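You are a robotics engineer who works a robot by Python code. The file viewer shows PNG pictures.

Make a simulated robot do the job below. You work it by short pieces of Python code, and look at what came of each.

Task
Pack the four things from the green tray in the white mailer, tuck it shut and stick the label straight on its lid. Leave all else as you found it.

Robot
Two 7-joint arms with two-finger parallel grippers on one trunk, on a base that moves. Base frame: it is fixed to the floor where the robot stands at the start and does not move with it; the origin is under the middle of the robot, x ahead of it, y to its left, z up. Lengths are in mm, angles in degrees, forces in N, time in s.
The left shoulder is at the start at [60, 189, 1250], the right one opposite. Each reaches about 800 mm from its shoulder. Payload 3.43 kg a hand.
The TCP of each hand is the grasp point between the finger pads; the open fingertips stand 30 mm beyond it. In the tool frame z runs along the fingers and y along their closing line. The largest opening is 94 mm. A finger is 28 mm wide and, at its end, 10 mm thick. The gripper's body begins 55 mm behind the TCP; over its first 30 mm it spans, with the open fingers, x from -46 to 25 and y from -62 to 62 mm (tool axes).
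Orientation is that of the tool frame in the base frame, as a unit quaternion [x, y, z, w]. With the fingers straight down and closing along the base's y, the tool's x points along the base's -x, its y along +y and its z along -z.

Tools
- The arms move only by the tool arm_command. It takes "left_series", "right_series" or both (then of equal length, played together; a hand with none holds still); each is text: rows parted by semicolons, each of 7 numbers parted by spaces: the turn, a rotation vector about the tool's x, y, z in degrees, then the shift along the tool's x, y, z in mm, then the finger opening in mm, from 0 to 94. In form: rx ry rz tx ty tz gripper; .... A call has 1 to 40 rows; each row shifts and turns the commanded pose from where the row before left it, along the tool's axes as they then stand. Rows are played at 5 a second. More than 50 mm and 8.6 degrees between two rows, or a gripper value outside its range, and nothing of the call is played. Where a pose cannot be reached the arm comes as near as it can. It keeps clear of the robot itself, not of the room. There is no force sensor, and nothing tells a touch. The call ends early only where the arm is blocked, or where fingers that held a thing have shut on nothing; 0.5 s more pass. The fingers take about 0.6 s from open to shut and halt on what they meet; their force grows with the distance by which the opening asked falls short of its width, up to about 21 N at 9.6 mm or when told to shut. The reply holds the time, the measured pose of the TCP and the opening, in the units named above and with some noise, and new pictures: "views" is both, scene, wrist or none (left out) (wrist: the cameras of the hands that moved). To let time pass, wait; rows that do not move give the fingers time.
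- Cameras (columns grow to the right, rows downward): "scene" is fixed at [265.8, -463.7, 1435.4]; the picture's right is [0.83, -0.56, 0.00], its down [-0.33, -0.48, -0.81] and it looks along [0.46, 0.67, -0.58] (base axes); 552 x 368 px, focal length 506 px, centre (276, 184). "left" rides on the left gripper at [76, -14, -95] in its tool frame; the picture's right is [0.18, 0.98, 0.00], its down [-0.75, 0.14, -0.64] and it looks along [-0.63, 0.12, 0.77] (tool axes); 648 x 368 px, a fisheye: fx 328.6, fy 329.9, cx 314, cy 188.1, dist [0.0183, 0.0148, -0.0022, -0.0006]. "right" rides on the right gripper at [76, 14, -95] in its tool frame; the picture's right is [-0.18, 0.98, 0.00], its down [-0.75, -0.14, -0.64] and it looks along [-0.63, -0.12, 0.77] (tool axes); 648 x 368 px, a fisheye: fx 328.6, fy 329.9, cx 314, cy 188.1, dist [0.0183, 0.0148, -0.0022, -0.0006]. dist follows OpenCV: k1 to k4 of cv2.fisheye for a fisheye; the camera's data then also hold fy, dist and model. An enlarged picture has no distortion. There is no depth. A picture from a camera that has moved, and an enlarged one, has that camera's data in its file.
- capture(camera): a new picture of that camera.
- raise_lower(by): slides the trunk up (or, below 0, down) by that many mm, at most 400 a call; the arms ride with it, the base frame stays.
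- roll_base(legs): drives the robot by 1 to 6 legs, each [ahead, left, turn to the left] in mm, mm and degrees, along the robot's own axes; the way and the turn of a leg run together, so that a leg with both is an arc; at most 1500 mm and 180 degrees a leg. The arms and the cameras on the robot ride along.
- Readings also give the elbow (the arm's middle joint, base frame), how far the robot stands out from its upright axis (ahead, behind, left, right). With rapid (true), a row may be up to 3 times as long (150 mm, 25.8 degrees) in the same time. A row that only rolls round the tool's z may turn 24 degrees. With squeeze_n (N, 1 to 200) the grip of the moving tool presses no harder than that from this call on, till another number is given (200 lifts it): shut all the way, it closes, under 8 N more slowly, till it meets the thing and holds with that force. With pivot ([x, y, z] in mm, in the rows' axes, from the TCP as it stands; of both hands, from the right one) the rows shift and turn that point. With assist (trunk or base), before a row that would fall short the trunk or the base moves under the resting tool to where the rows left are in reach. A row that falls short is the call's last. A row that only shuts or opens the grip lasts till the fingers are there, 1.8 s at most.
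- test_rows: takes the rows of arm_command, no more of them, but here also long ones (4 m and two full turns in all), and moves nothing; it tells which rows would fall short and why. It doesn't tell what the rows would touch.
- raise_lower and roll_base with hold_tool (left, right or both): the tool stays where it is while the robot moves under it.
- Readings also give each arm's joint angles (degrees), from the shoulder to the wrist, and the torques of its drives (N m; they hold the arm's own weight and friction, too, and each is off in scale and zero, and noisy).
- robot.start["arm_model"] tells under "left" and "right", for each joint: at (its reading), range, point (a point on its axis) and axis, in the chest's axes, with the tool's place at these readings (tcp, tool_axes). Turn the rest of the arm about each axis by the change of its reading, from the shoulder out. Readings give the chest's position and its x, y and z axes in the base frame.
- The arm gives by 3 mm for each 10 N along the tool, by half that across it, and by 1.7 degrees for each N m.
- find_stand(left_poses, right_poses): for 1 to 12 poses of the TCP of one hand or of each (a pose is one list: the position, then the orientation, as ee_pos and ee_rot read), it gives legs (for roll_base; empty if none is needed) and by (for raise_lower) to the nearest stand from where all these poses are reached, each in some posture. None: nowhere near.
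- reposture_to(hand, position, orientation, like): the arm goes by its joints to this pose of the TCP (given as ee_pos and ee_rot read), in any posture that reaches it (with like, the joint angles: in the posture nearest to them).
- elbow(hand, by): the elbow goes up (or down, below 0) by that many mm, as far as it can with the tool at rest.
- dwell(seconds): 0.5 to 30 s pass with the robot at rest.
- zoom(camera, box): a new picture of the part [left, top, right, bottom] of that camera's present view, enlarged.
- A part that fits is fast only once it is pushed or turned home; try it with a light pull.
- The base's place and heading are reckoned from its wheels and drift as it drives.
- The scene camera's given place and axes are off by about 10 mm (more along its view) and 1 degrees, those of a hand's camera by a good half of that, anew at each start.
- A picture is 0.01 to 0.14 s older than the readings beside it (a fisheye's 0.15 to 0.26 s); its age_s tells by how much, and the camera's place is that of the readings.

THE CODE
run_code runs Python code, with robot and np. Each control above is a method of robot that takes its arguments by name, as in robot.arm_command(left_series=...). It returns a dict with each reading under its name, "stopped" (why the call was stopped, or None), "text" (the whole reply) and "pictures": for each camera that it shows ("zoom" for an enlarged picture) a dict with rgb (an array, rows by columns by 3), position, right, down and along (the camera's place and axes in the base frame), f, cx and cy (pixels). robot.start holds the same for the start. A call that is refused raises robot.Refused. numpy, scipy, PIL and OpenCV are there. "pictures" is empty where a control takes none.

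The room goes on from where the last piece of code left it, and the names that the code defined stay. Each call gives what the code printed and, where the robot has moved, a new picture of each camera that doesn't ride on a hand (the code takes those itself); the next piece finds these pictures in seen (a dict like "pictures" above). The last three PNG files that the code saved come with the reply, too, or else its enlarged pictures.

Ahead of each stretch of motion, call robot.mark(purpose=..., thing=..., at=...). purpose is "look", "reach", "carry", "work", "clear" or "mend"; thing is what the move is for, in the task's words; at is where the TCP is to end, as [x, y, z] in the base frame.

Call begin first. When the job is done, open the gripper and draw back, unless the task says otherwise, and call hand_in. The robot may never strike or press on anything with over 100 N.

Request:
begin()

```text
The code runs in /workdir/runs/start0.
time: 0.0
left_ee_pos: [410.2, 245.1, 1085.1]
left_ee_rot: [0.0, 1.0, 0.0, 0.0]
left_opening: 94.1
left_joint angles: [9.1, 19.6, 19.0, 109.4, 0.0, 32.1, -9.1]
left_joint torques: [-0.37, -10.95, -7.36, -4.65, -0.03, -0.17, -0.07]
left_elbow: [239.5, 215.6, 1501.3]
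right_ee_pos: [331.8, -111.6, 1083.3]
right_ee_rot: [-0.001, 1.0, 0.0, -0.001]
right_opening: 94.0
right_joint angles: [-15.9, 13.1, 16.5, 127.7, 0.0, 22.8, 15.9]
right_joint torques: [0.32, -8.92, -7.96, -2.96, 0.05, 0.07, 0.02]
right_elbow: [196.6, -149.1, 1524.1]
trunk travel left (down, up): [-822.0, 168.0]
robot x, y, heading: [4.3, 0.8, 0.3]
stands out: [457.0, 230.0, 307.0, 269.0]
chest position: [1.8, 0.4, 1249.8]
chest axes: [[1.0, 0.0, -0.0013], [0.0, 1.0, -0.0004], [0.0013, 0.0004, 1.0]]
at 0 s; pictures: scene
```

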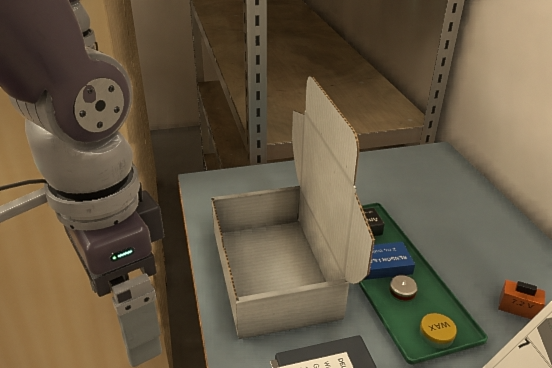

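```python
from PIL import Image
import json
print(robot.start.keys())
print(robot.start['arm_model'])
def save(p,name,sc=1):
    im=Image.fromarray(p['rgb'])
    if sc!=1: im=im.resize((int(im.width*sc),int(im.height*sc)),Image.LANCZOS)
    im.save(name)
P={}
for c in ['scene','left','right']:
    r=robot.capture(camera=c)
    p=r['pictures'][c]; P[c]=p
    print(c,{k:v for k,v in p.items() if k!='rgb'})
    save(p,c+'0.png',2)
```

```text
dict_keys(['stopped', 'text', 'time', 'left_ee_pos', 'left_ee_rot', 'left_opening', 'left_joint angles', 'left_joint torques', 'left_elbow', 'right_ee_pos', 'right_ee_rot', 'right_opening', 'right_joint angles', 'right_joint torques', 'right_elbow', 'trunk travel left (down, up)', 'robot x, y, heading', 'stands out', 'chest position', 'chest axes', 'pictures', 'arm_model'])
{'left': {'at': [9.12, 19.56, 18.95, 109.35, 0.0, 32.11, -9.12], 'range': [[-129.0, 129.0], [-18.0, 155.0], [-26.0, 95.0], [2.0, 147.0], [-164.0, 164.0], [-115.0, 55.0], [-172.0, 172.0]], 'point': [[58.5, 188.4, -99.4], [58.3, 188.4, 0.6], [110.6, 196.7, 150.2], [234.9, 216.6, 253.0], [309.4, 228.6, 198.3], [406.2, 244.2, 42.6], [406.3, 244.2, -27.4]], 'axis': [[-0.0013, -0.0004, 1.0], [-0.1585, 0.9874, 0.0002], [-0.1585, 0.9874, 0.0002], [-0.1585, 0.9874, 0.0002], [-0.5262, -0.0846, 0.8461], [-0.1584, 0.9874, 0.0002], [-0.0017, -0.0005, 1.0]], 'slides': [False, False, False, False, False, False, False], 'tcp': [406.6, 244.3, -162.4], 'tool_axes': [[-1.0, 0.0001, -0.0017], [0.0001, 1.0, 0.0005], [0.0017, 0.0005, -1.0]]}, 'right': {'at': [-15.91, 13.06, 16.48, 127.65, -0.02, 22.78, 15.93], 'range': [[-129.0, 129.0], [-18.0, 155.0], [-26.0, 95.0], [2.0, 147.0], [-164.0, 164.0], [-115.0, 55.0], [-172.0, 172.0]], 'point': [[58.5, -189.3, -99.6], [58.3, -189.3, 0.4], [92.6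, -179.5, 155.1], [196.8, -149.8, 276.3], [259.9, -131.9, 210.0], [328.6, -112.3, 40.6], [328.8, -112.2, -29.4]], 'axis': [[0.0013, 0.0004, -1.0], [-0.2741, 0.9617, 0.0], [-0.2741, 0.9617, 0.0], [-0.2741, 0.9617, 0.0], [0.374, 0.1066, -0.9213], [-0.2745, 0.9616, -0.0002], [0.0018, 0.0003, -1.0]], 'slides': [False, False, False, False, False, False, False], 'tcp': [329.0, -112.2, -164.4], 'tool_axes': [[-1.0, 0.0, -0.0018], [0.0, 1.0, 0.0003], [0.0018, 0.0003, -1.0]]}}
scene {'position': array([ 265.8, -463.7, 1435.4]), 'right': array([ 0.8256, -0.5643,  0.    ]), 'down': array([-0.327 , -0.4785, -0.8149]), 'along': array([ 0.4599,  0.6728, -0.5795]), 'f': 505.5, 'cx': 276.0, 'cy': 184.0, 'age_s': 0.076}
left {'position': array([ 333.6,  229.3, 1181. ]), 'right': array([-1.845e-01,  9.828e-01,  8.000e-04]), 'down': array([0.7534, 0.141 , 0.6423]), 'along': array([ 0.6311,  0.1191, -0.7665]), 'f': 328.6, 'cx': 314.0, 'cy': 188.1, 'fy': 329.9, 'dist': array([ 0.0183,  0.0148, -0.0022, -0.0006]), 'model': 'fisheye', 'age_s': 0.22}
right {'position': array([ 255.2,  -97.9, 1178.6]), 'right': array([ 1.847e-01,  9.828e-01, -8.000e-04]), 'down': array([ 0.7542, -0.1413,  0.6413]), 'along': array([ 0.6301, -0.119 , -0.7673]), 'f': 328.6, 'cx': 314.0, 'cy': 188.1, 'fy': 329.9, 'dist': array([ 0.0183,  0.0148, -0.0022, -0.0006]), 'model': 'fisheye', 'age_s': 0.195}
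at 0 s; pictures: scene0.png, left0.png, right0.png
```

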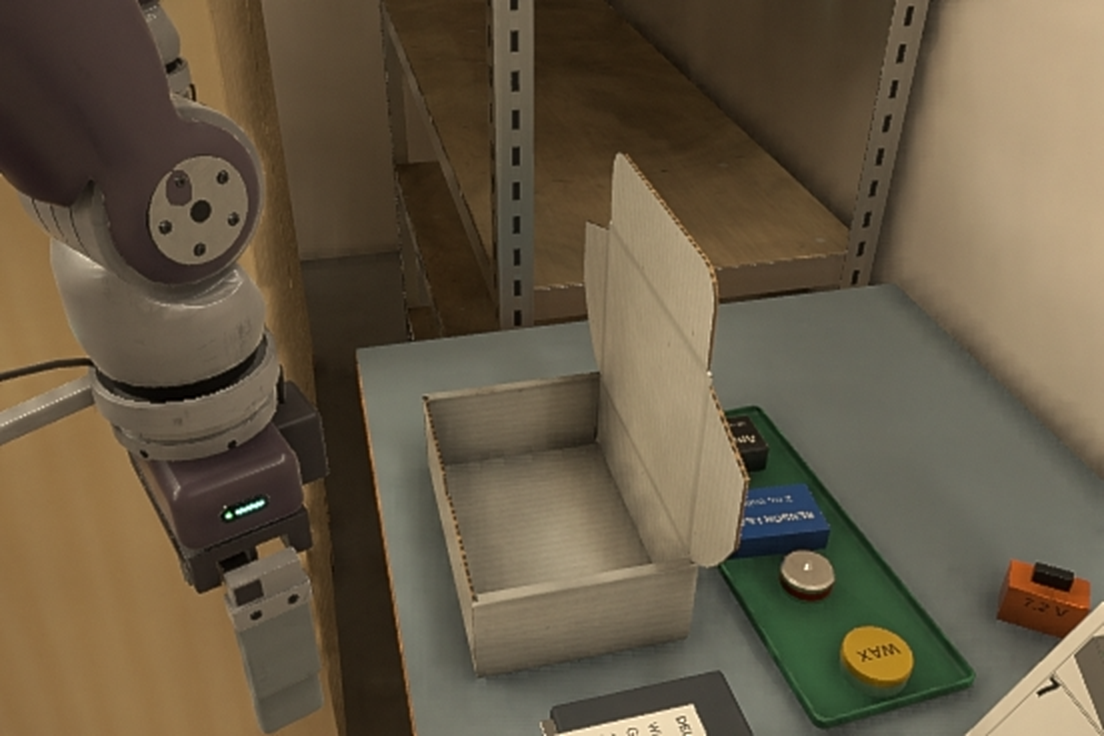

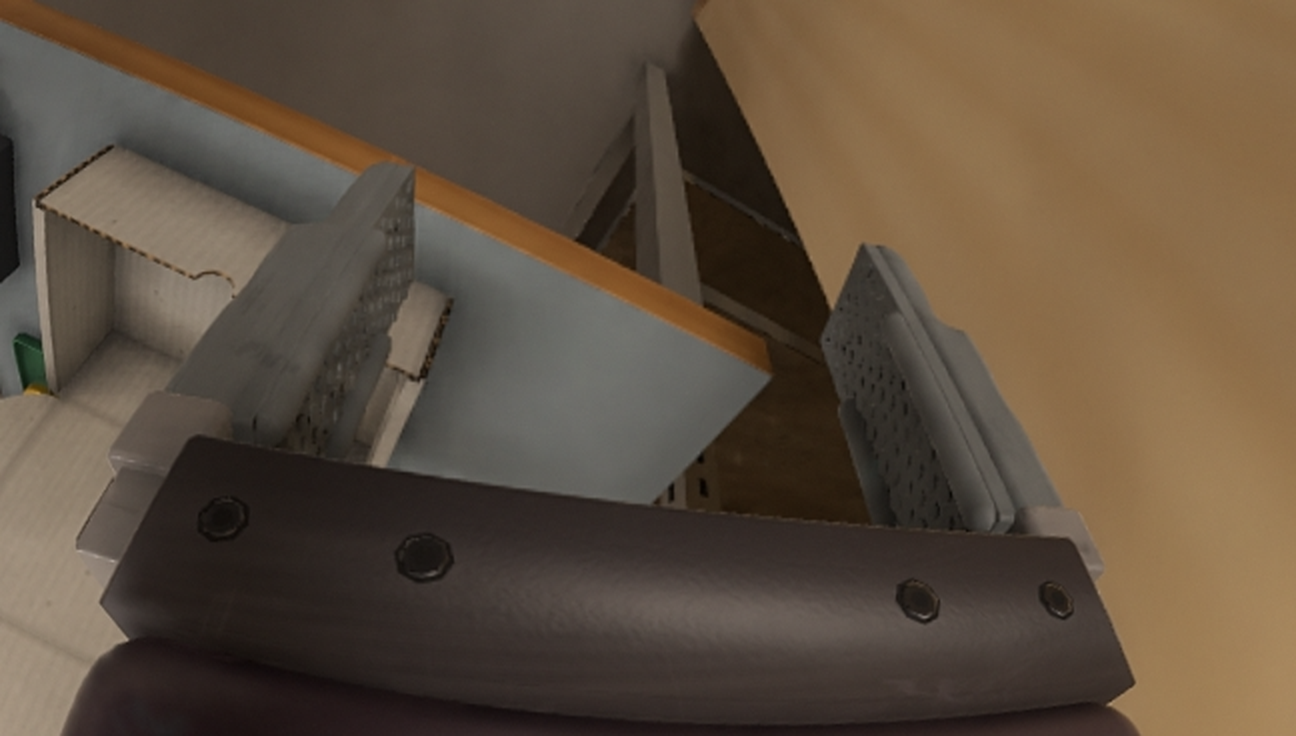

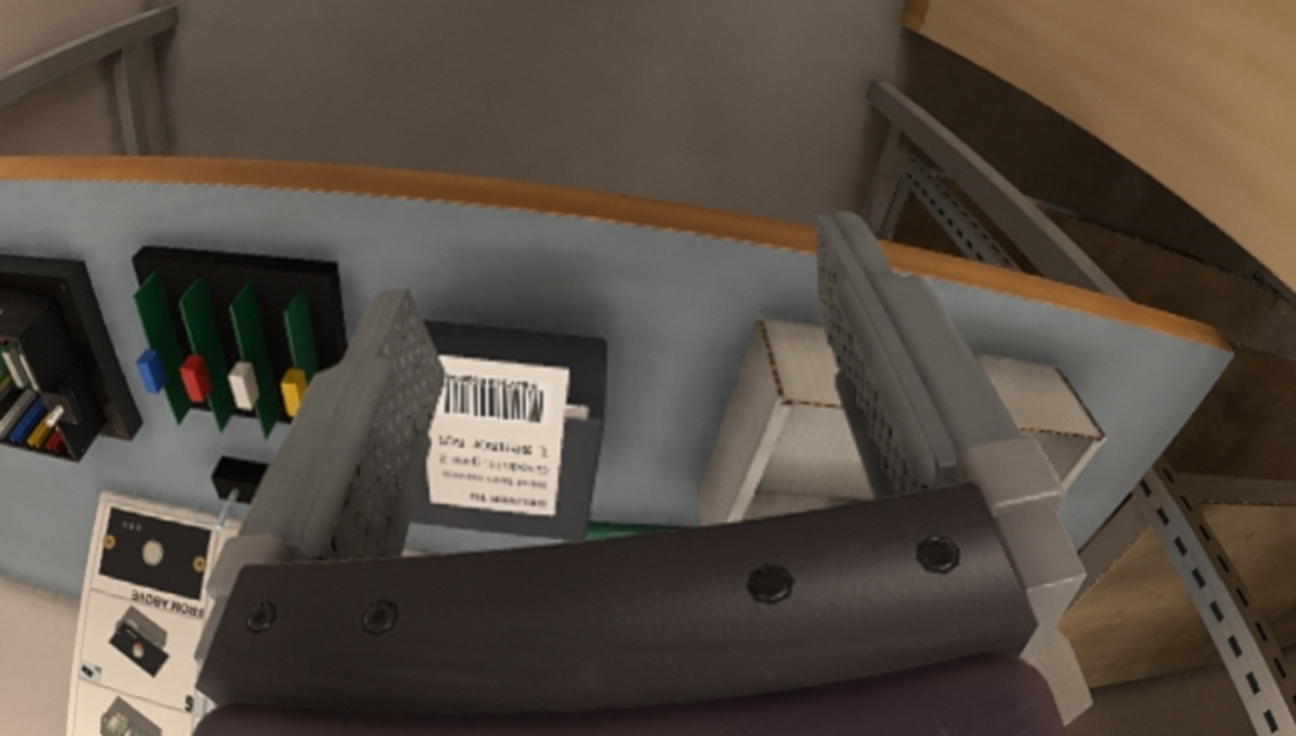

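```python
Z={}
for n,b in [('box',[190,60,400,350]),('tray',[340,190,510,368]),('lab',[250,300,400,368])]:
    r=robot.zoom(camera='scene',box=b); p=r['pictures']['zoom']; Z[n]=p
    print(p['rgb'].shape,{k:v for k,v in p.items() if k!='rgb'})
    save(p,'z_'+n+'.png',2 if p['rgb'].shape[1]<700 else 1)
```

```text
(368, 552, 3) {'position': array([ 265.8, -463.7, 1435.4]), 'right': array([ 0.8256, -0.5643,  0.    ]), 'down': array([-0.327 , -0.4785, -0.8149]), 'along': array([ 0.4599,  0.6728, -0.5795]), 'f': 641.5, 'cx': 251.9, 'cy': 157.4, 'age_s': 0.076}
(368, 552, 3) {'position': array([ 265.8, -463.7, 1435.4]), 'right': array([ 0.8256, -0.5643,  0.    ]), 'down': array([-0.327 , -0.4785, -0.8149]), 'along': array([ 0.4599,  0.6728, -0.5795]), 'f': 1045.2, 'cx': -18.6, 'cy': -12.4, 'age_s': 0.076}
(368, 552, 3) {'position': array([ 265.8, -463.7, 1435.4]), 'right': array([ 0.8256, -0.5643,  0.    ]), 'down': array([-0.327 , -0.4785, -0.8149]), 'along': array([ 0.4599,  0.6728, -0.5795]), 'f': 1860.4, 'cx': 95.7, 'cy': -309.1, 'age_s': 0.076}
at 0 s; pictures: z_box.png, z_tray.png, z_lab.png
```

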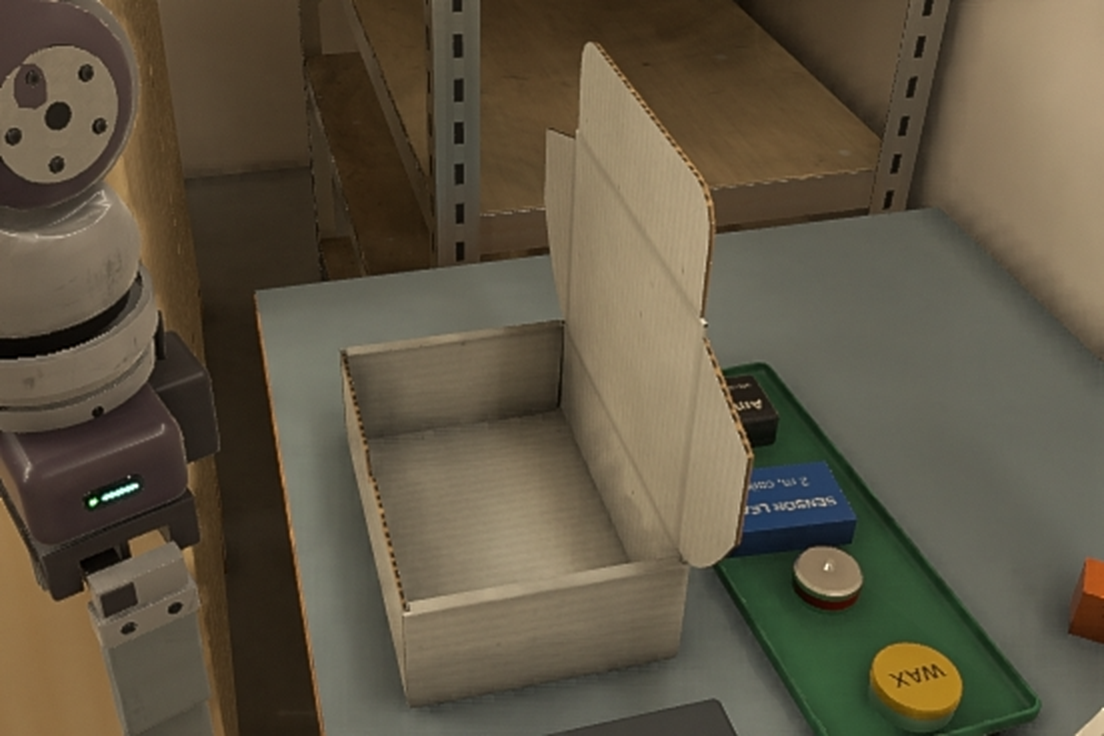

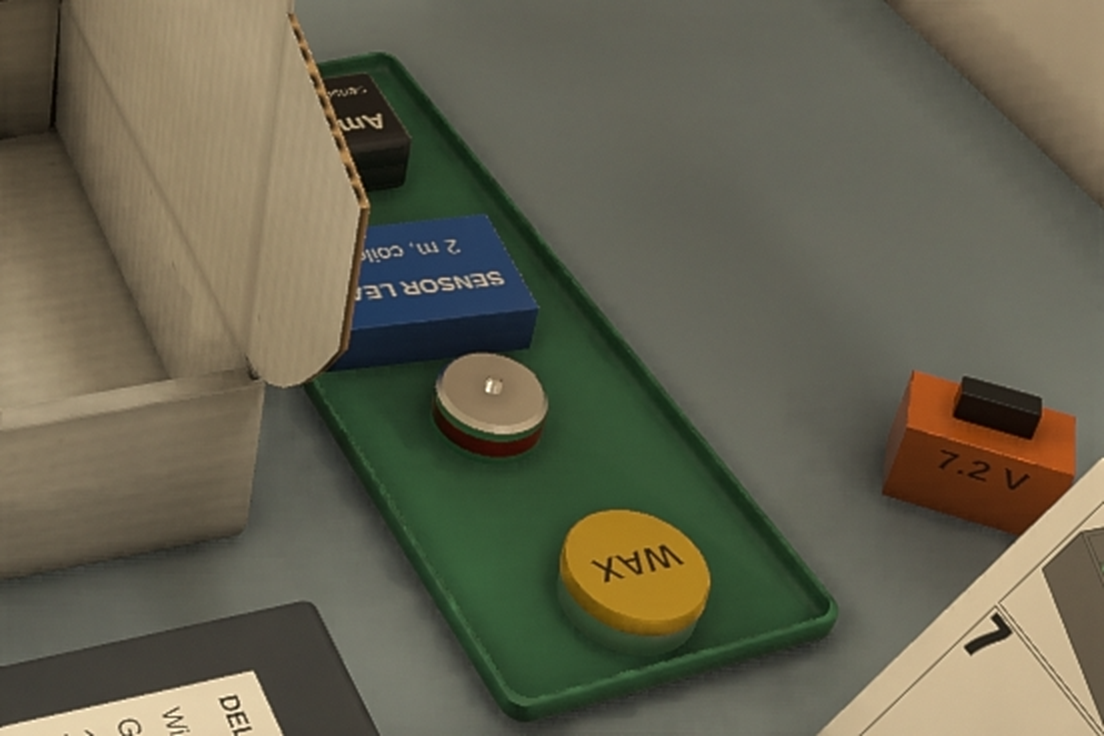

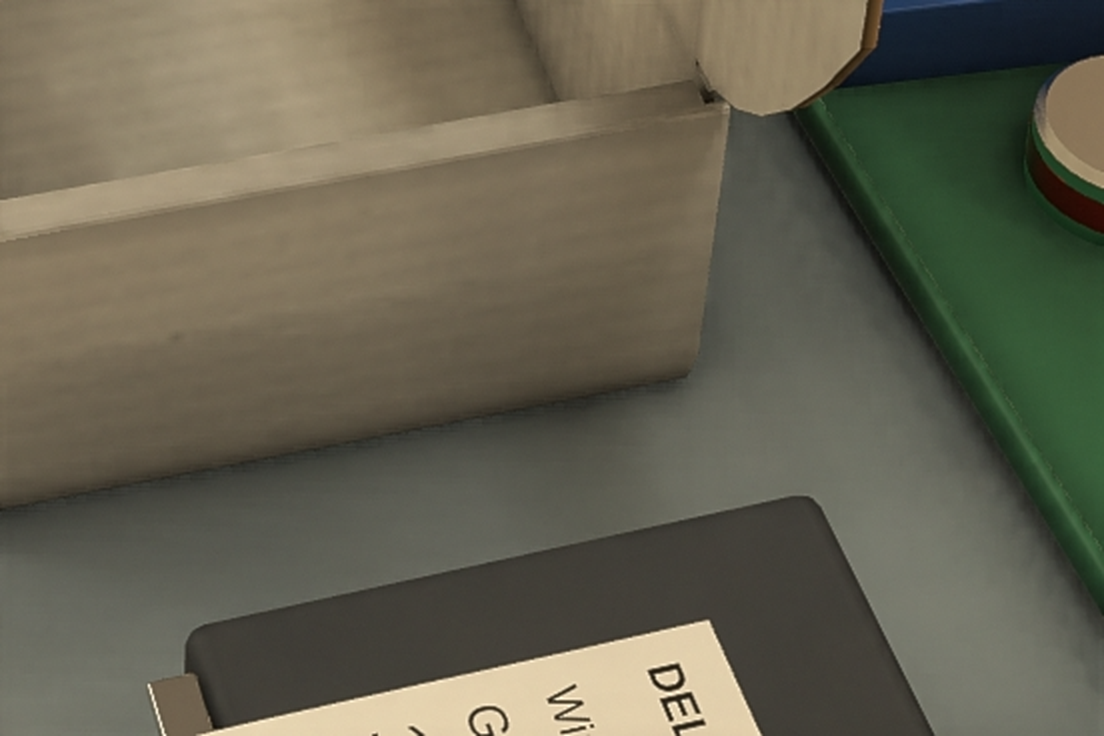

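```python
def zoom(cam,box,name,rot=None,sc=2):
    r=robot.zoom(camera=cam,box=[int(v) for v in box]); p=r['pictures']['zoom']; Z[name]=p
    save(p,name+'.png',sc)
    return p
p=zoom('right',[180,130,330,290],'r_lab'); print({k:v for k,v in p.items() if k!='rgb'})
p=zoom('right',[330,110,640,290],'r_box'); print({k:v for k,v in p.items() if k!='rgb'})
p=zoom('left',[0,40,260,260],'l_box'); print({k:v for k,v in p.items() if k!='rgb'})
```

```text
{'position': array([ 255.2,  -97.9, 1178.6]), 'right': array([ 1.847e-01,  9.828e-01, -8.000e-04]), 'down': array([ 0.7542, -0.1413,  0.6413]), 'along': array([ 0.6301, -0.119 , -0.7673]), 'f': 1235.5, 'cx': 567.5, 'cy': 231.6, 'age_s': 0.195}
{'position': array([ 255.2,  -97.9, 1178.6]), 'right': array([ 1.847e-01,  9.828e-01, -8.000e-04]), 'down': array([ 0.7542, -0.1413,  0.6413]), 'along': array([ 0.6301, -0.119 , -0.7673]), 'f': 442.6, 'cx': -21.7, 'cy': 298.1, 'age_s': 0.195}
{'position': array([ 333.6,  229.3, 1181. ]), 'right': array([-1.845e-01,  9.828e-01,  8.000e-04]), 'down': array([0.7534, 0.141 , 0.6423]), 'along': array([ 0.6311,  0.1191, -0.7665]), 'f': 492.1, 'cx': 729.9, 'cy': 418.1, 'age_s': 0.22}
at 0 s; pictures: r_lab.png, r_box.png, l_box.png
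```

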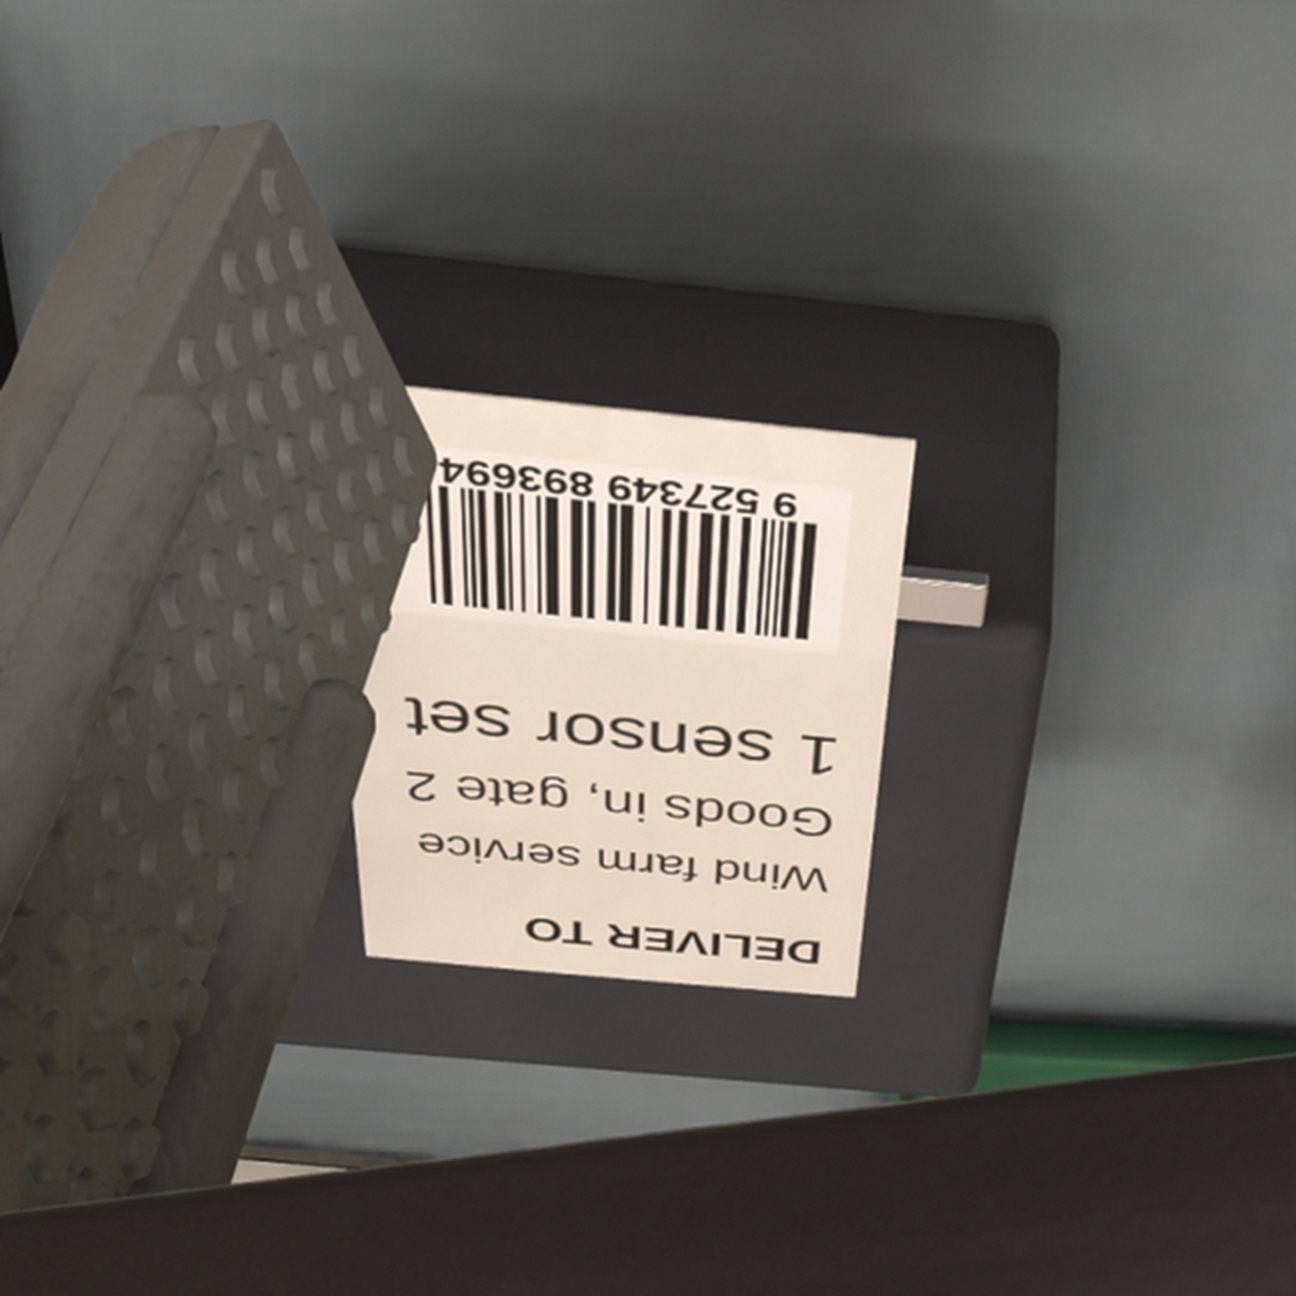

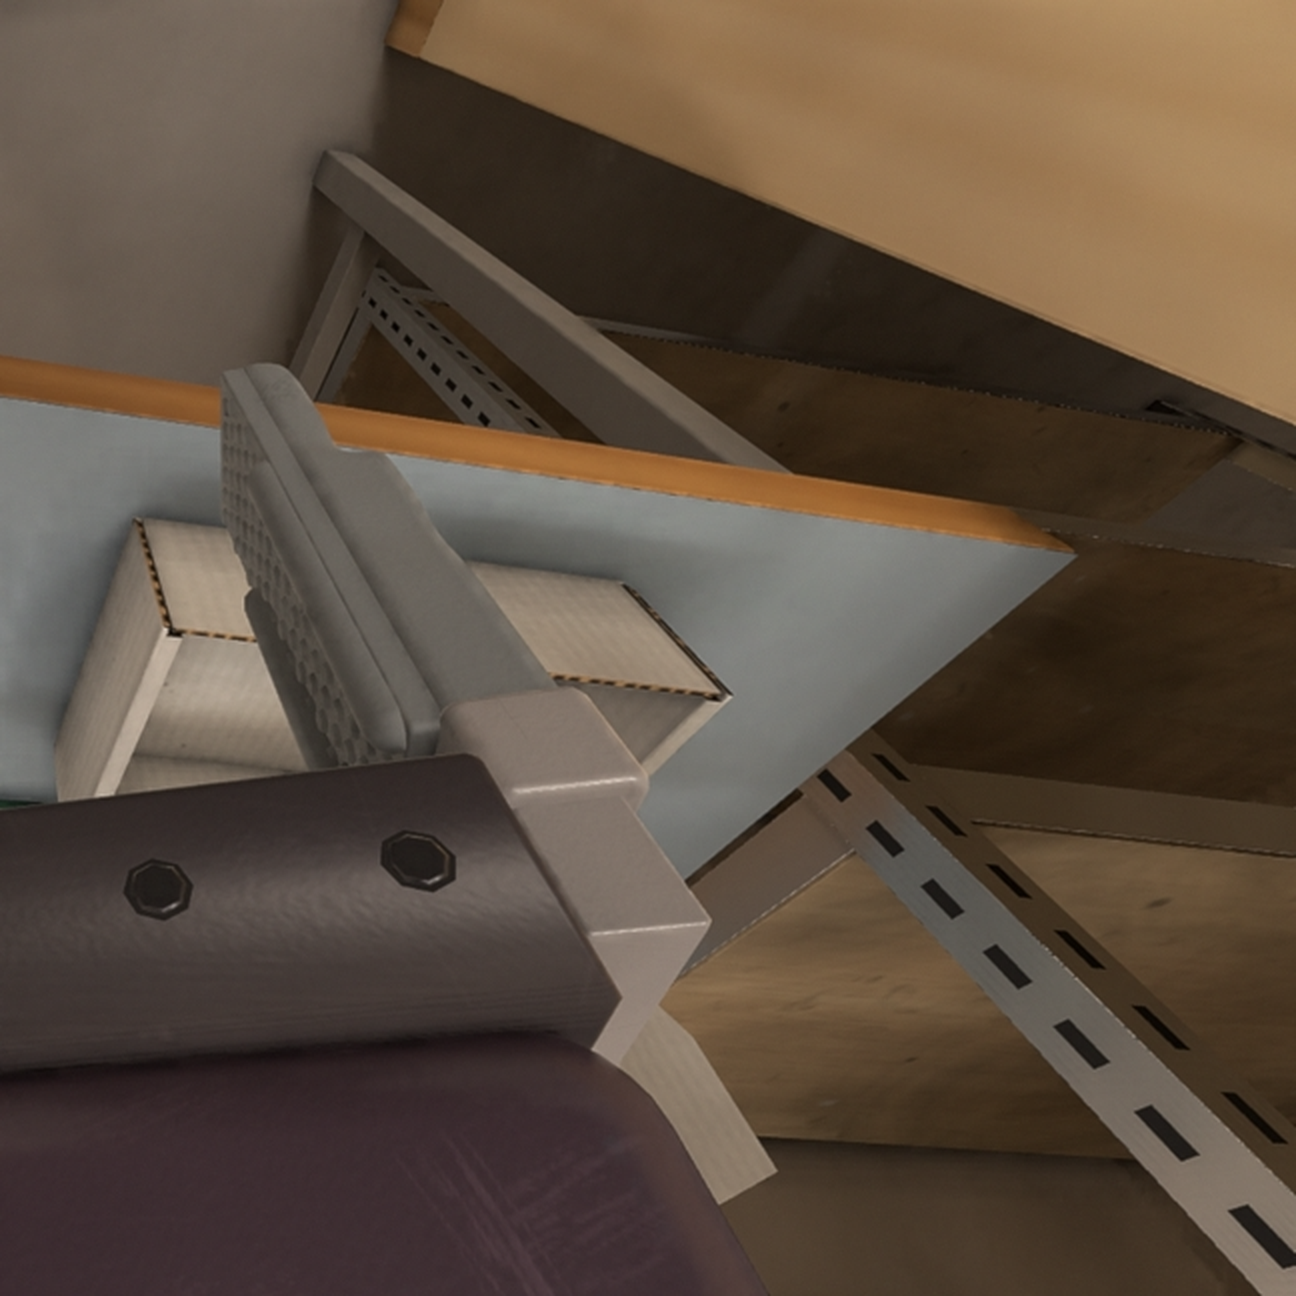

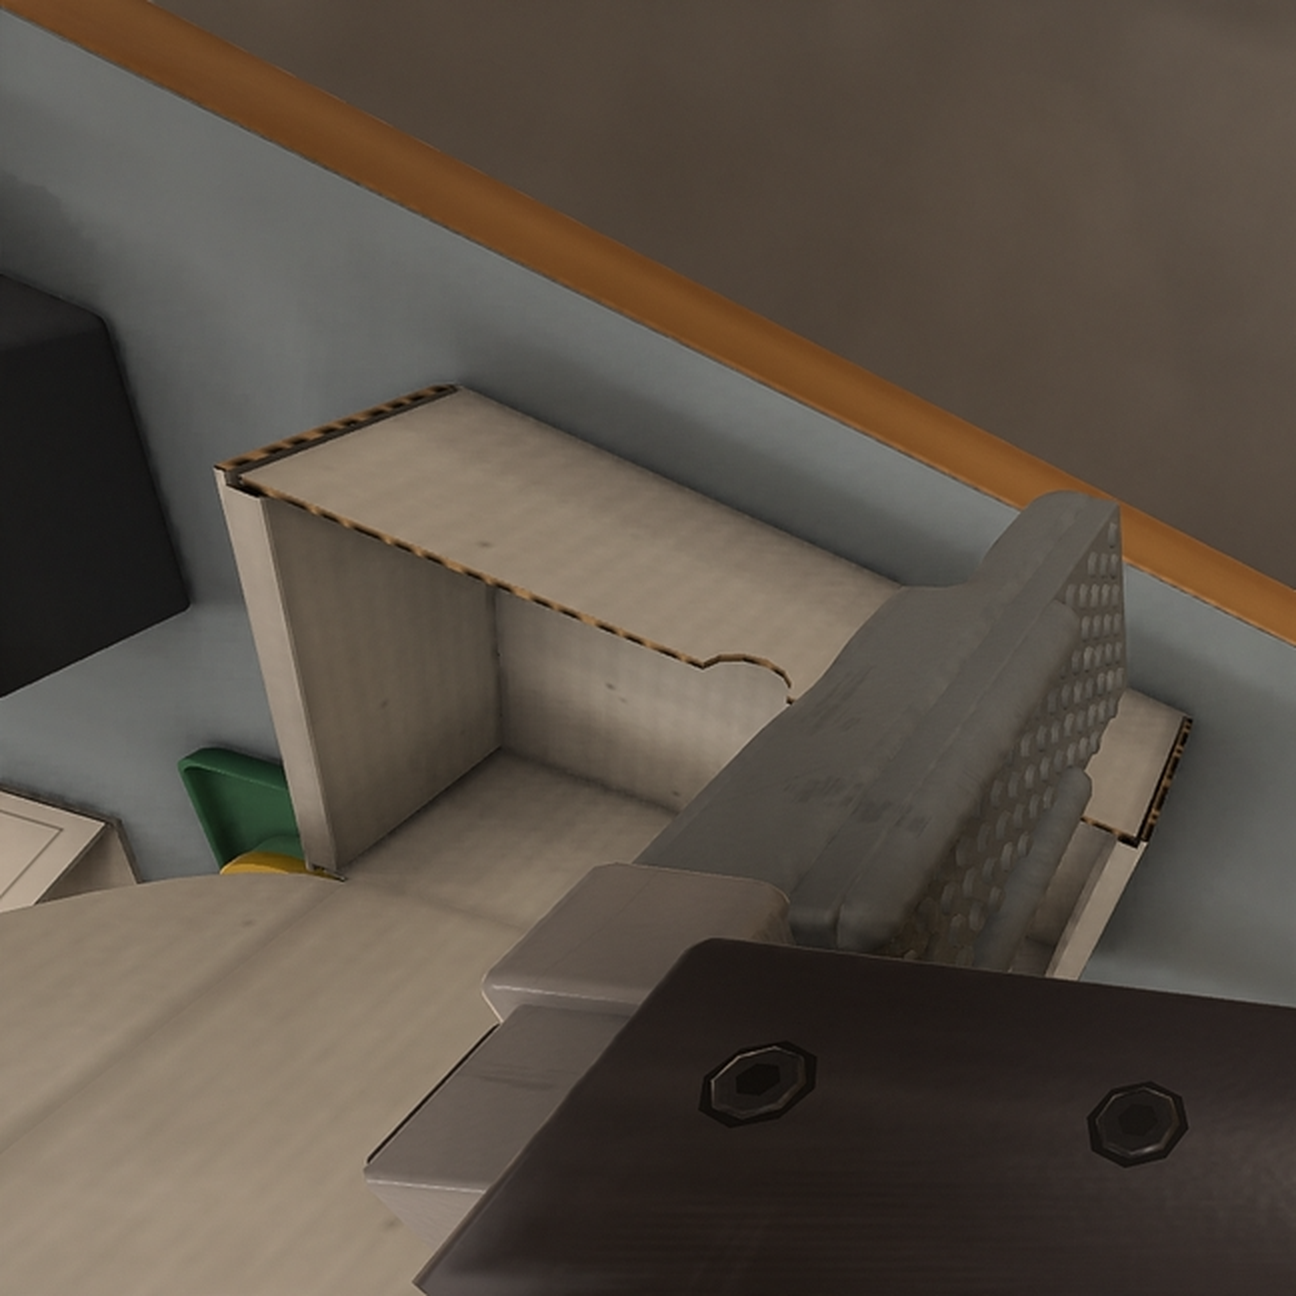

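```python
zoom('scene',[170,150,320,250],'s_a',2)
zoom('scene',[220,250,385,360],'s_b',2)
zoom('scene',[230,65,440,205],'s_c',2)
```

```text
at 0 s; pictures: s_a.png, s_b.png, s_c.png
```

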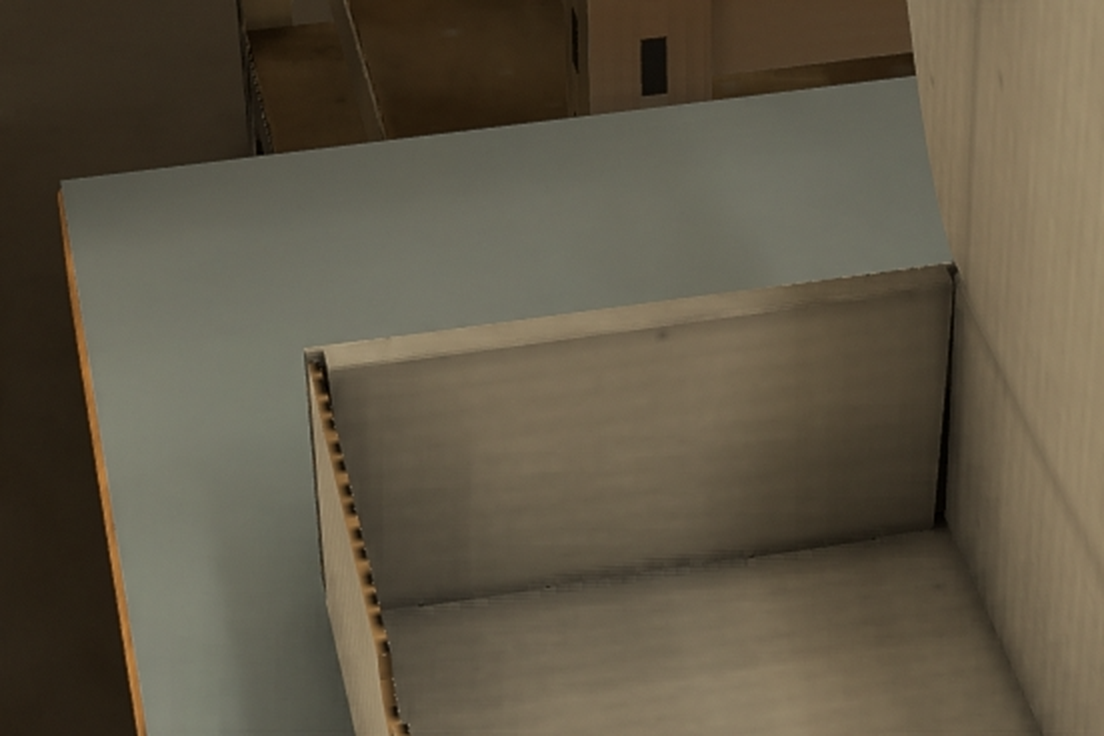

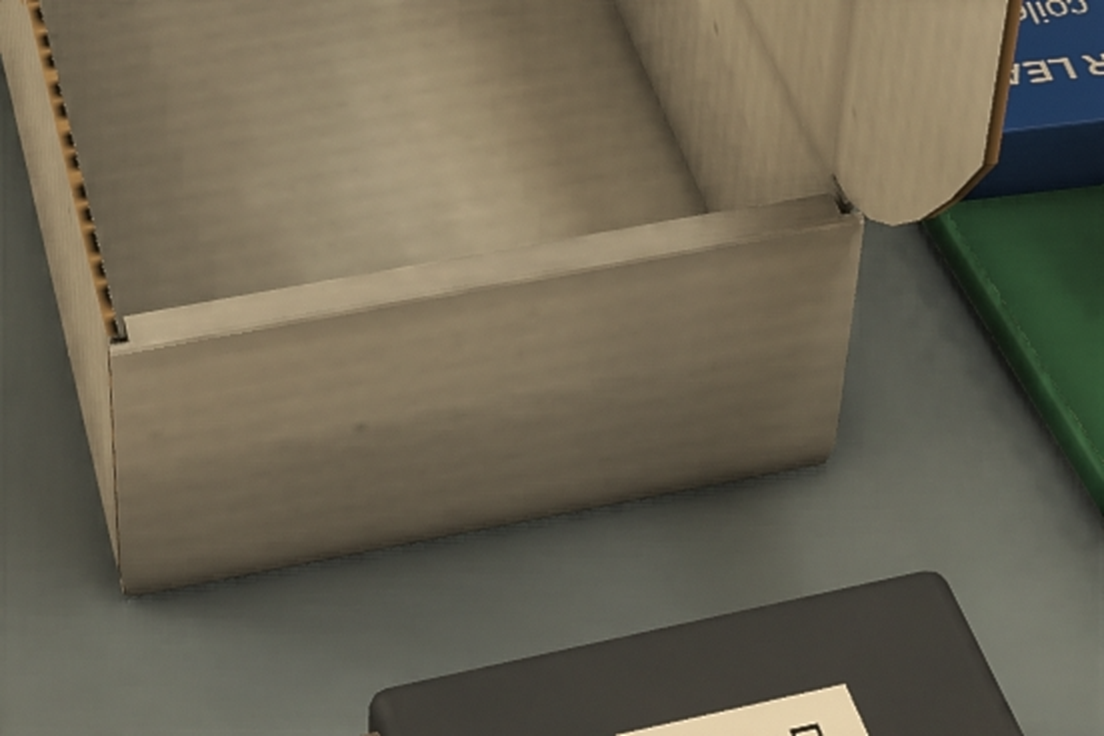

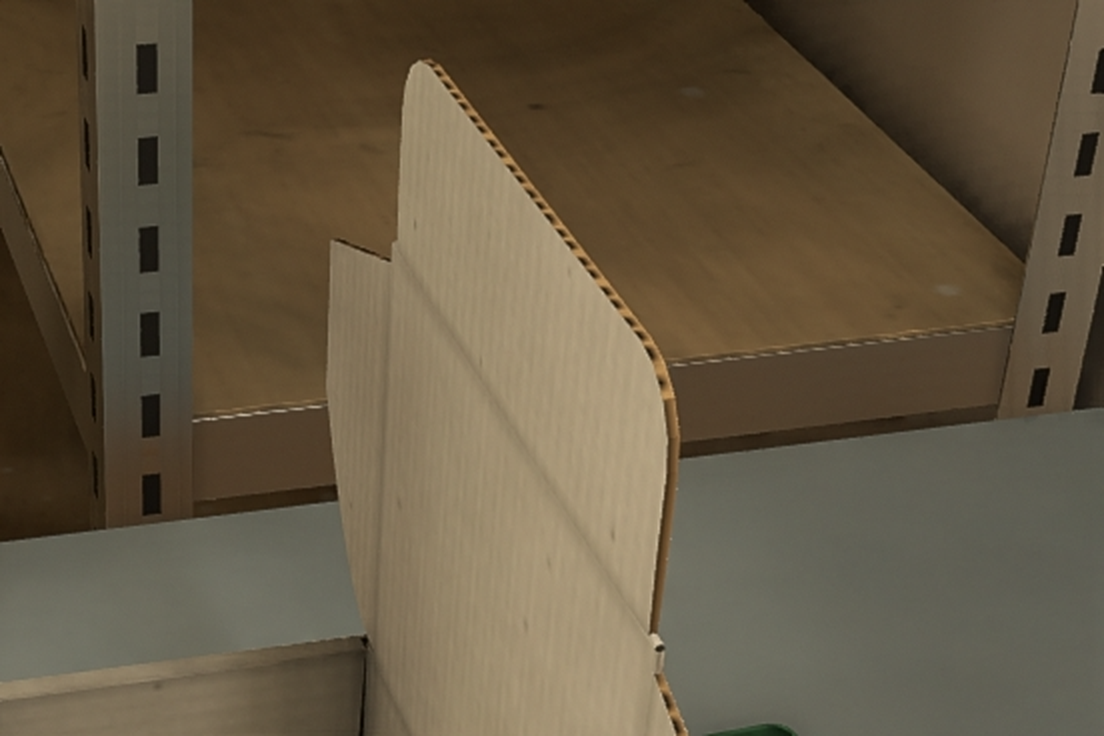

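```python
import cv2
from scipy.spatial.transform import Rotation as Rot
np.set_printoptions(precision=1,suppress=True,linewidth=160)
def ray(p,u,v,sc=2):
    # (u,v) in saved picture at scale sc
    u=u/sc; v=v/sc
    if p.get('model')=='fisheye':
        K=np.array([[p['f'],0,p['cx']],[0,p['fy'],p['cy']],[0,0,1.]])
        xy=cv2.fisheye.undistortPoints(np.array([[[u,v]]],float),K,np.array(p['dist'],float))[0,0]
    else: xy=[(u-p['cx'])/p['f'],(v-p['cy'])/p['f']]
    d=np.array(p['right'])*xy[0]+np.array(p['down'])*xy[1]+np.array(p['along'])
    return np.array(p['position'],float),d/np.linalg.norm(d)
def tri(*rays):
    A=np.zeros((3,3));b=np.zeros(3)
    for o,d in rays:
        M=np.eye(3)-np.outer(d,d);A+=M;b+=M@o
    x=np.linalg.solve(A,b)
    return x,np.array([np.linalg.norm(np.cross(x-o,d)) for o,d in rays])
def atz(r,z):
    o,d=r; return o+d*(z-o[2])/d[2]
def atplane(r,p0,n):
    o,d=r; return o+d*np.dot(np.array(p0)-o,n)/np.dot(d,n)
def proj(p,X,sc=2):
    X=np.atleast_2d(X)-p['position']
    c=np.stack([X@p['right'],X@p['down'],X@p['along']],1)
    if p.get('model')=='fisheye':
        r=np.hypot(c[:,0],c[:,1]); th=np.arctan2(r,c[:,2]); k=p['dist']
        td=th*(1+k[0]*th**2+k[1]*th**4+k[2]*th**6+k[3]*th**8)
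        return np.stack([p['cx']+p['f']*td*c[:,0]/r,p['cy']+p['fy']*td*c[:,1]/r],1)*sc
    return np.stack([p['cx']+p['f']*c[:,0]/c[:,2],p['cy']+p['f']*c[:,1]/c[:,2]],1)*sc
pts={
'table corner':[(Z['s_a'],62,181),(Z['r_box'],1075,552),(P['left'],771,376)],
'FR top':[(Z['s_b'],110,351),(Z['r_box'],165,632),(Z['l_box'],215,467)],
'FR bot':[(Z['s_b'],123,595),(Z['r_box'],135,519),(Z['l_box'],450,384)],
'FL top':[(Z['s_a'],305,349),(Z['r_box'],732,697),(Z['l_box'],1147,843)],
'FL bot':[(Z['s_a'],324,592),(Z['r_box'],627,584),(Z['l_box'],1193,718)],
'BR top':[(Z['s_b'],862,217),(Z['l_box'],306,866)],
'label BL':[(Z['lab'],710,620),(Z['r_lab'],856,997)],
'bar':[(Z['lab'],149,682),(Z['r_lab'],988,585)],
}
for k,v in pts.items():
    rs=[ray(*a) for a in v]
    print(k,*tri(*rs), tri(*rs[1:]) if len(rs)>2 else '')
```

```text
table corner [595.5 375.8 840.8] [6.  6.1 2.5] (array([600.6, 379.1, 839.4]), array([3.3, 3.3]))
FR top [479.3 -64.2 932.2] [5.5 7.2 2.3] (array([480.6, -62.3, 934.8]), array([4.5, 4.5]))
FR bot [479.9 -63.7 857.6] [6.3 8.  2.3] (array([481.6, -61.8, 860.7]), array([4.8, 4.8]))
FL top [565.6 162.9 925.8] [6.1 5.6 2.1] (array([569.4, 164.1, 926.4]), array([2.8, 2.8]))
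FL bot [564.9 163.1 852.3] [5.8 6.8 2.3] (array([568.2, 164.1, 852.9]), array([4.1, 4.1]))
BR top [ 624.7 -118.3  926.6] [3.2 3.2] 
label BL [ 547.9 -201.4  932.6] [6.8 6.8] 
bar [ 467.1 -161.3  932.8] [6.1 6.1]
at 0 s; pictures: none, as the robot has not moved
```

```python
T=Z['tray']
for n,(u,v),z in [('tray FR',(515,712),860),('tray BR',(838,610),860),('tray BL',(385,52),860),('wax',(636,566),875),('round',(491,391),875),('blue BR',(537,308),878),('blue BL',(486,214),878),('black BR',(411,141),880),('black BL',(368,73),880),('batt',(1000,400),890)]:
    print(n,atz(ray(T,u,v),z))
for n,(u,v) in [('table BL',(885,284)),('table B',(1104,480)),('table FL',(357,349)),('table F',(415,735))]:
    print(n,atz(ray(P['scene'],u,v),850))
zoom('scene',[60,240,240,368],'s_g',2)
zoom('right',[0,60,260,368],'r_l',2)
zoom('left',[280,0,648,300],'l_r',2)
```

```text
tray FR [ 639.4 -228.   860. ]
tray BR [ 757.2 -261.1  860. ]
tray BL [846.1  47.3 860. ]
wax [ 704.1 -217.5  875. ]
round [ 721.8 -135.   875. ]
blue BR [ 764.6 -116.6  878. ]
blue BL [787.2 -68.5 878. ]
black BR [792.6 -20.6 880. ]
black BL [809.5  22.8 880. ]
batt [ 853.6 -247.3  890. ]
table BL [1134.   138.7  850. ]
table B [1030.1 -191.3  850. ]
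table FL [584.1 356.7 850. ]
table F [419.2 -78.8 850. ]
at 0 s; pictures: s_g.png, r_l.png, l_r.png
```

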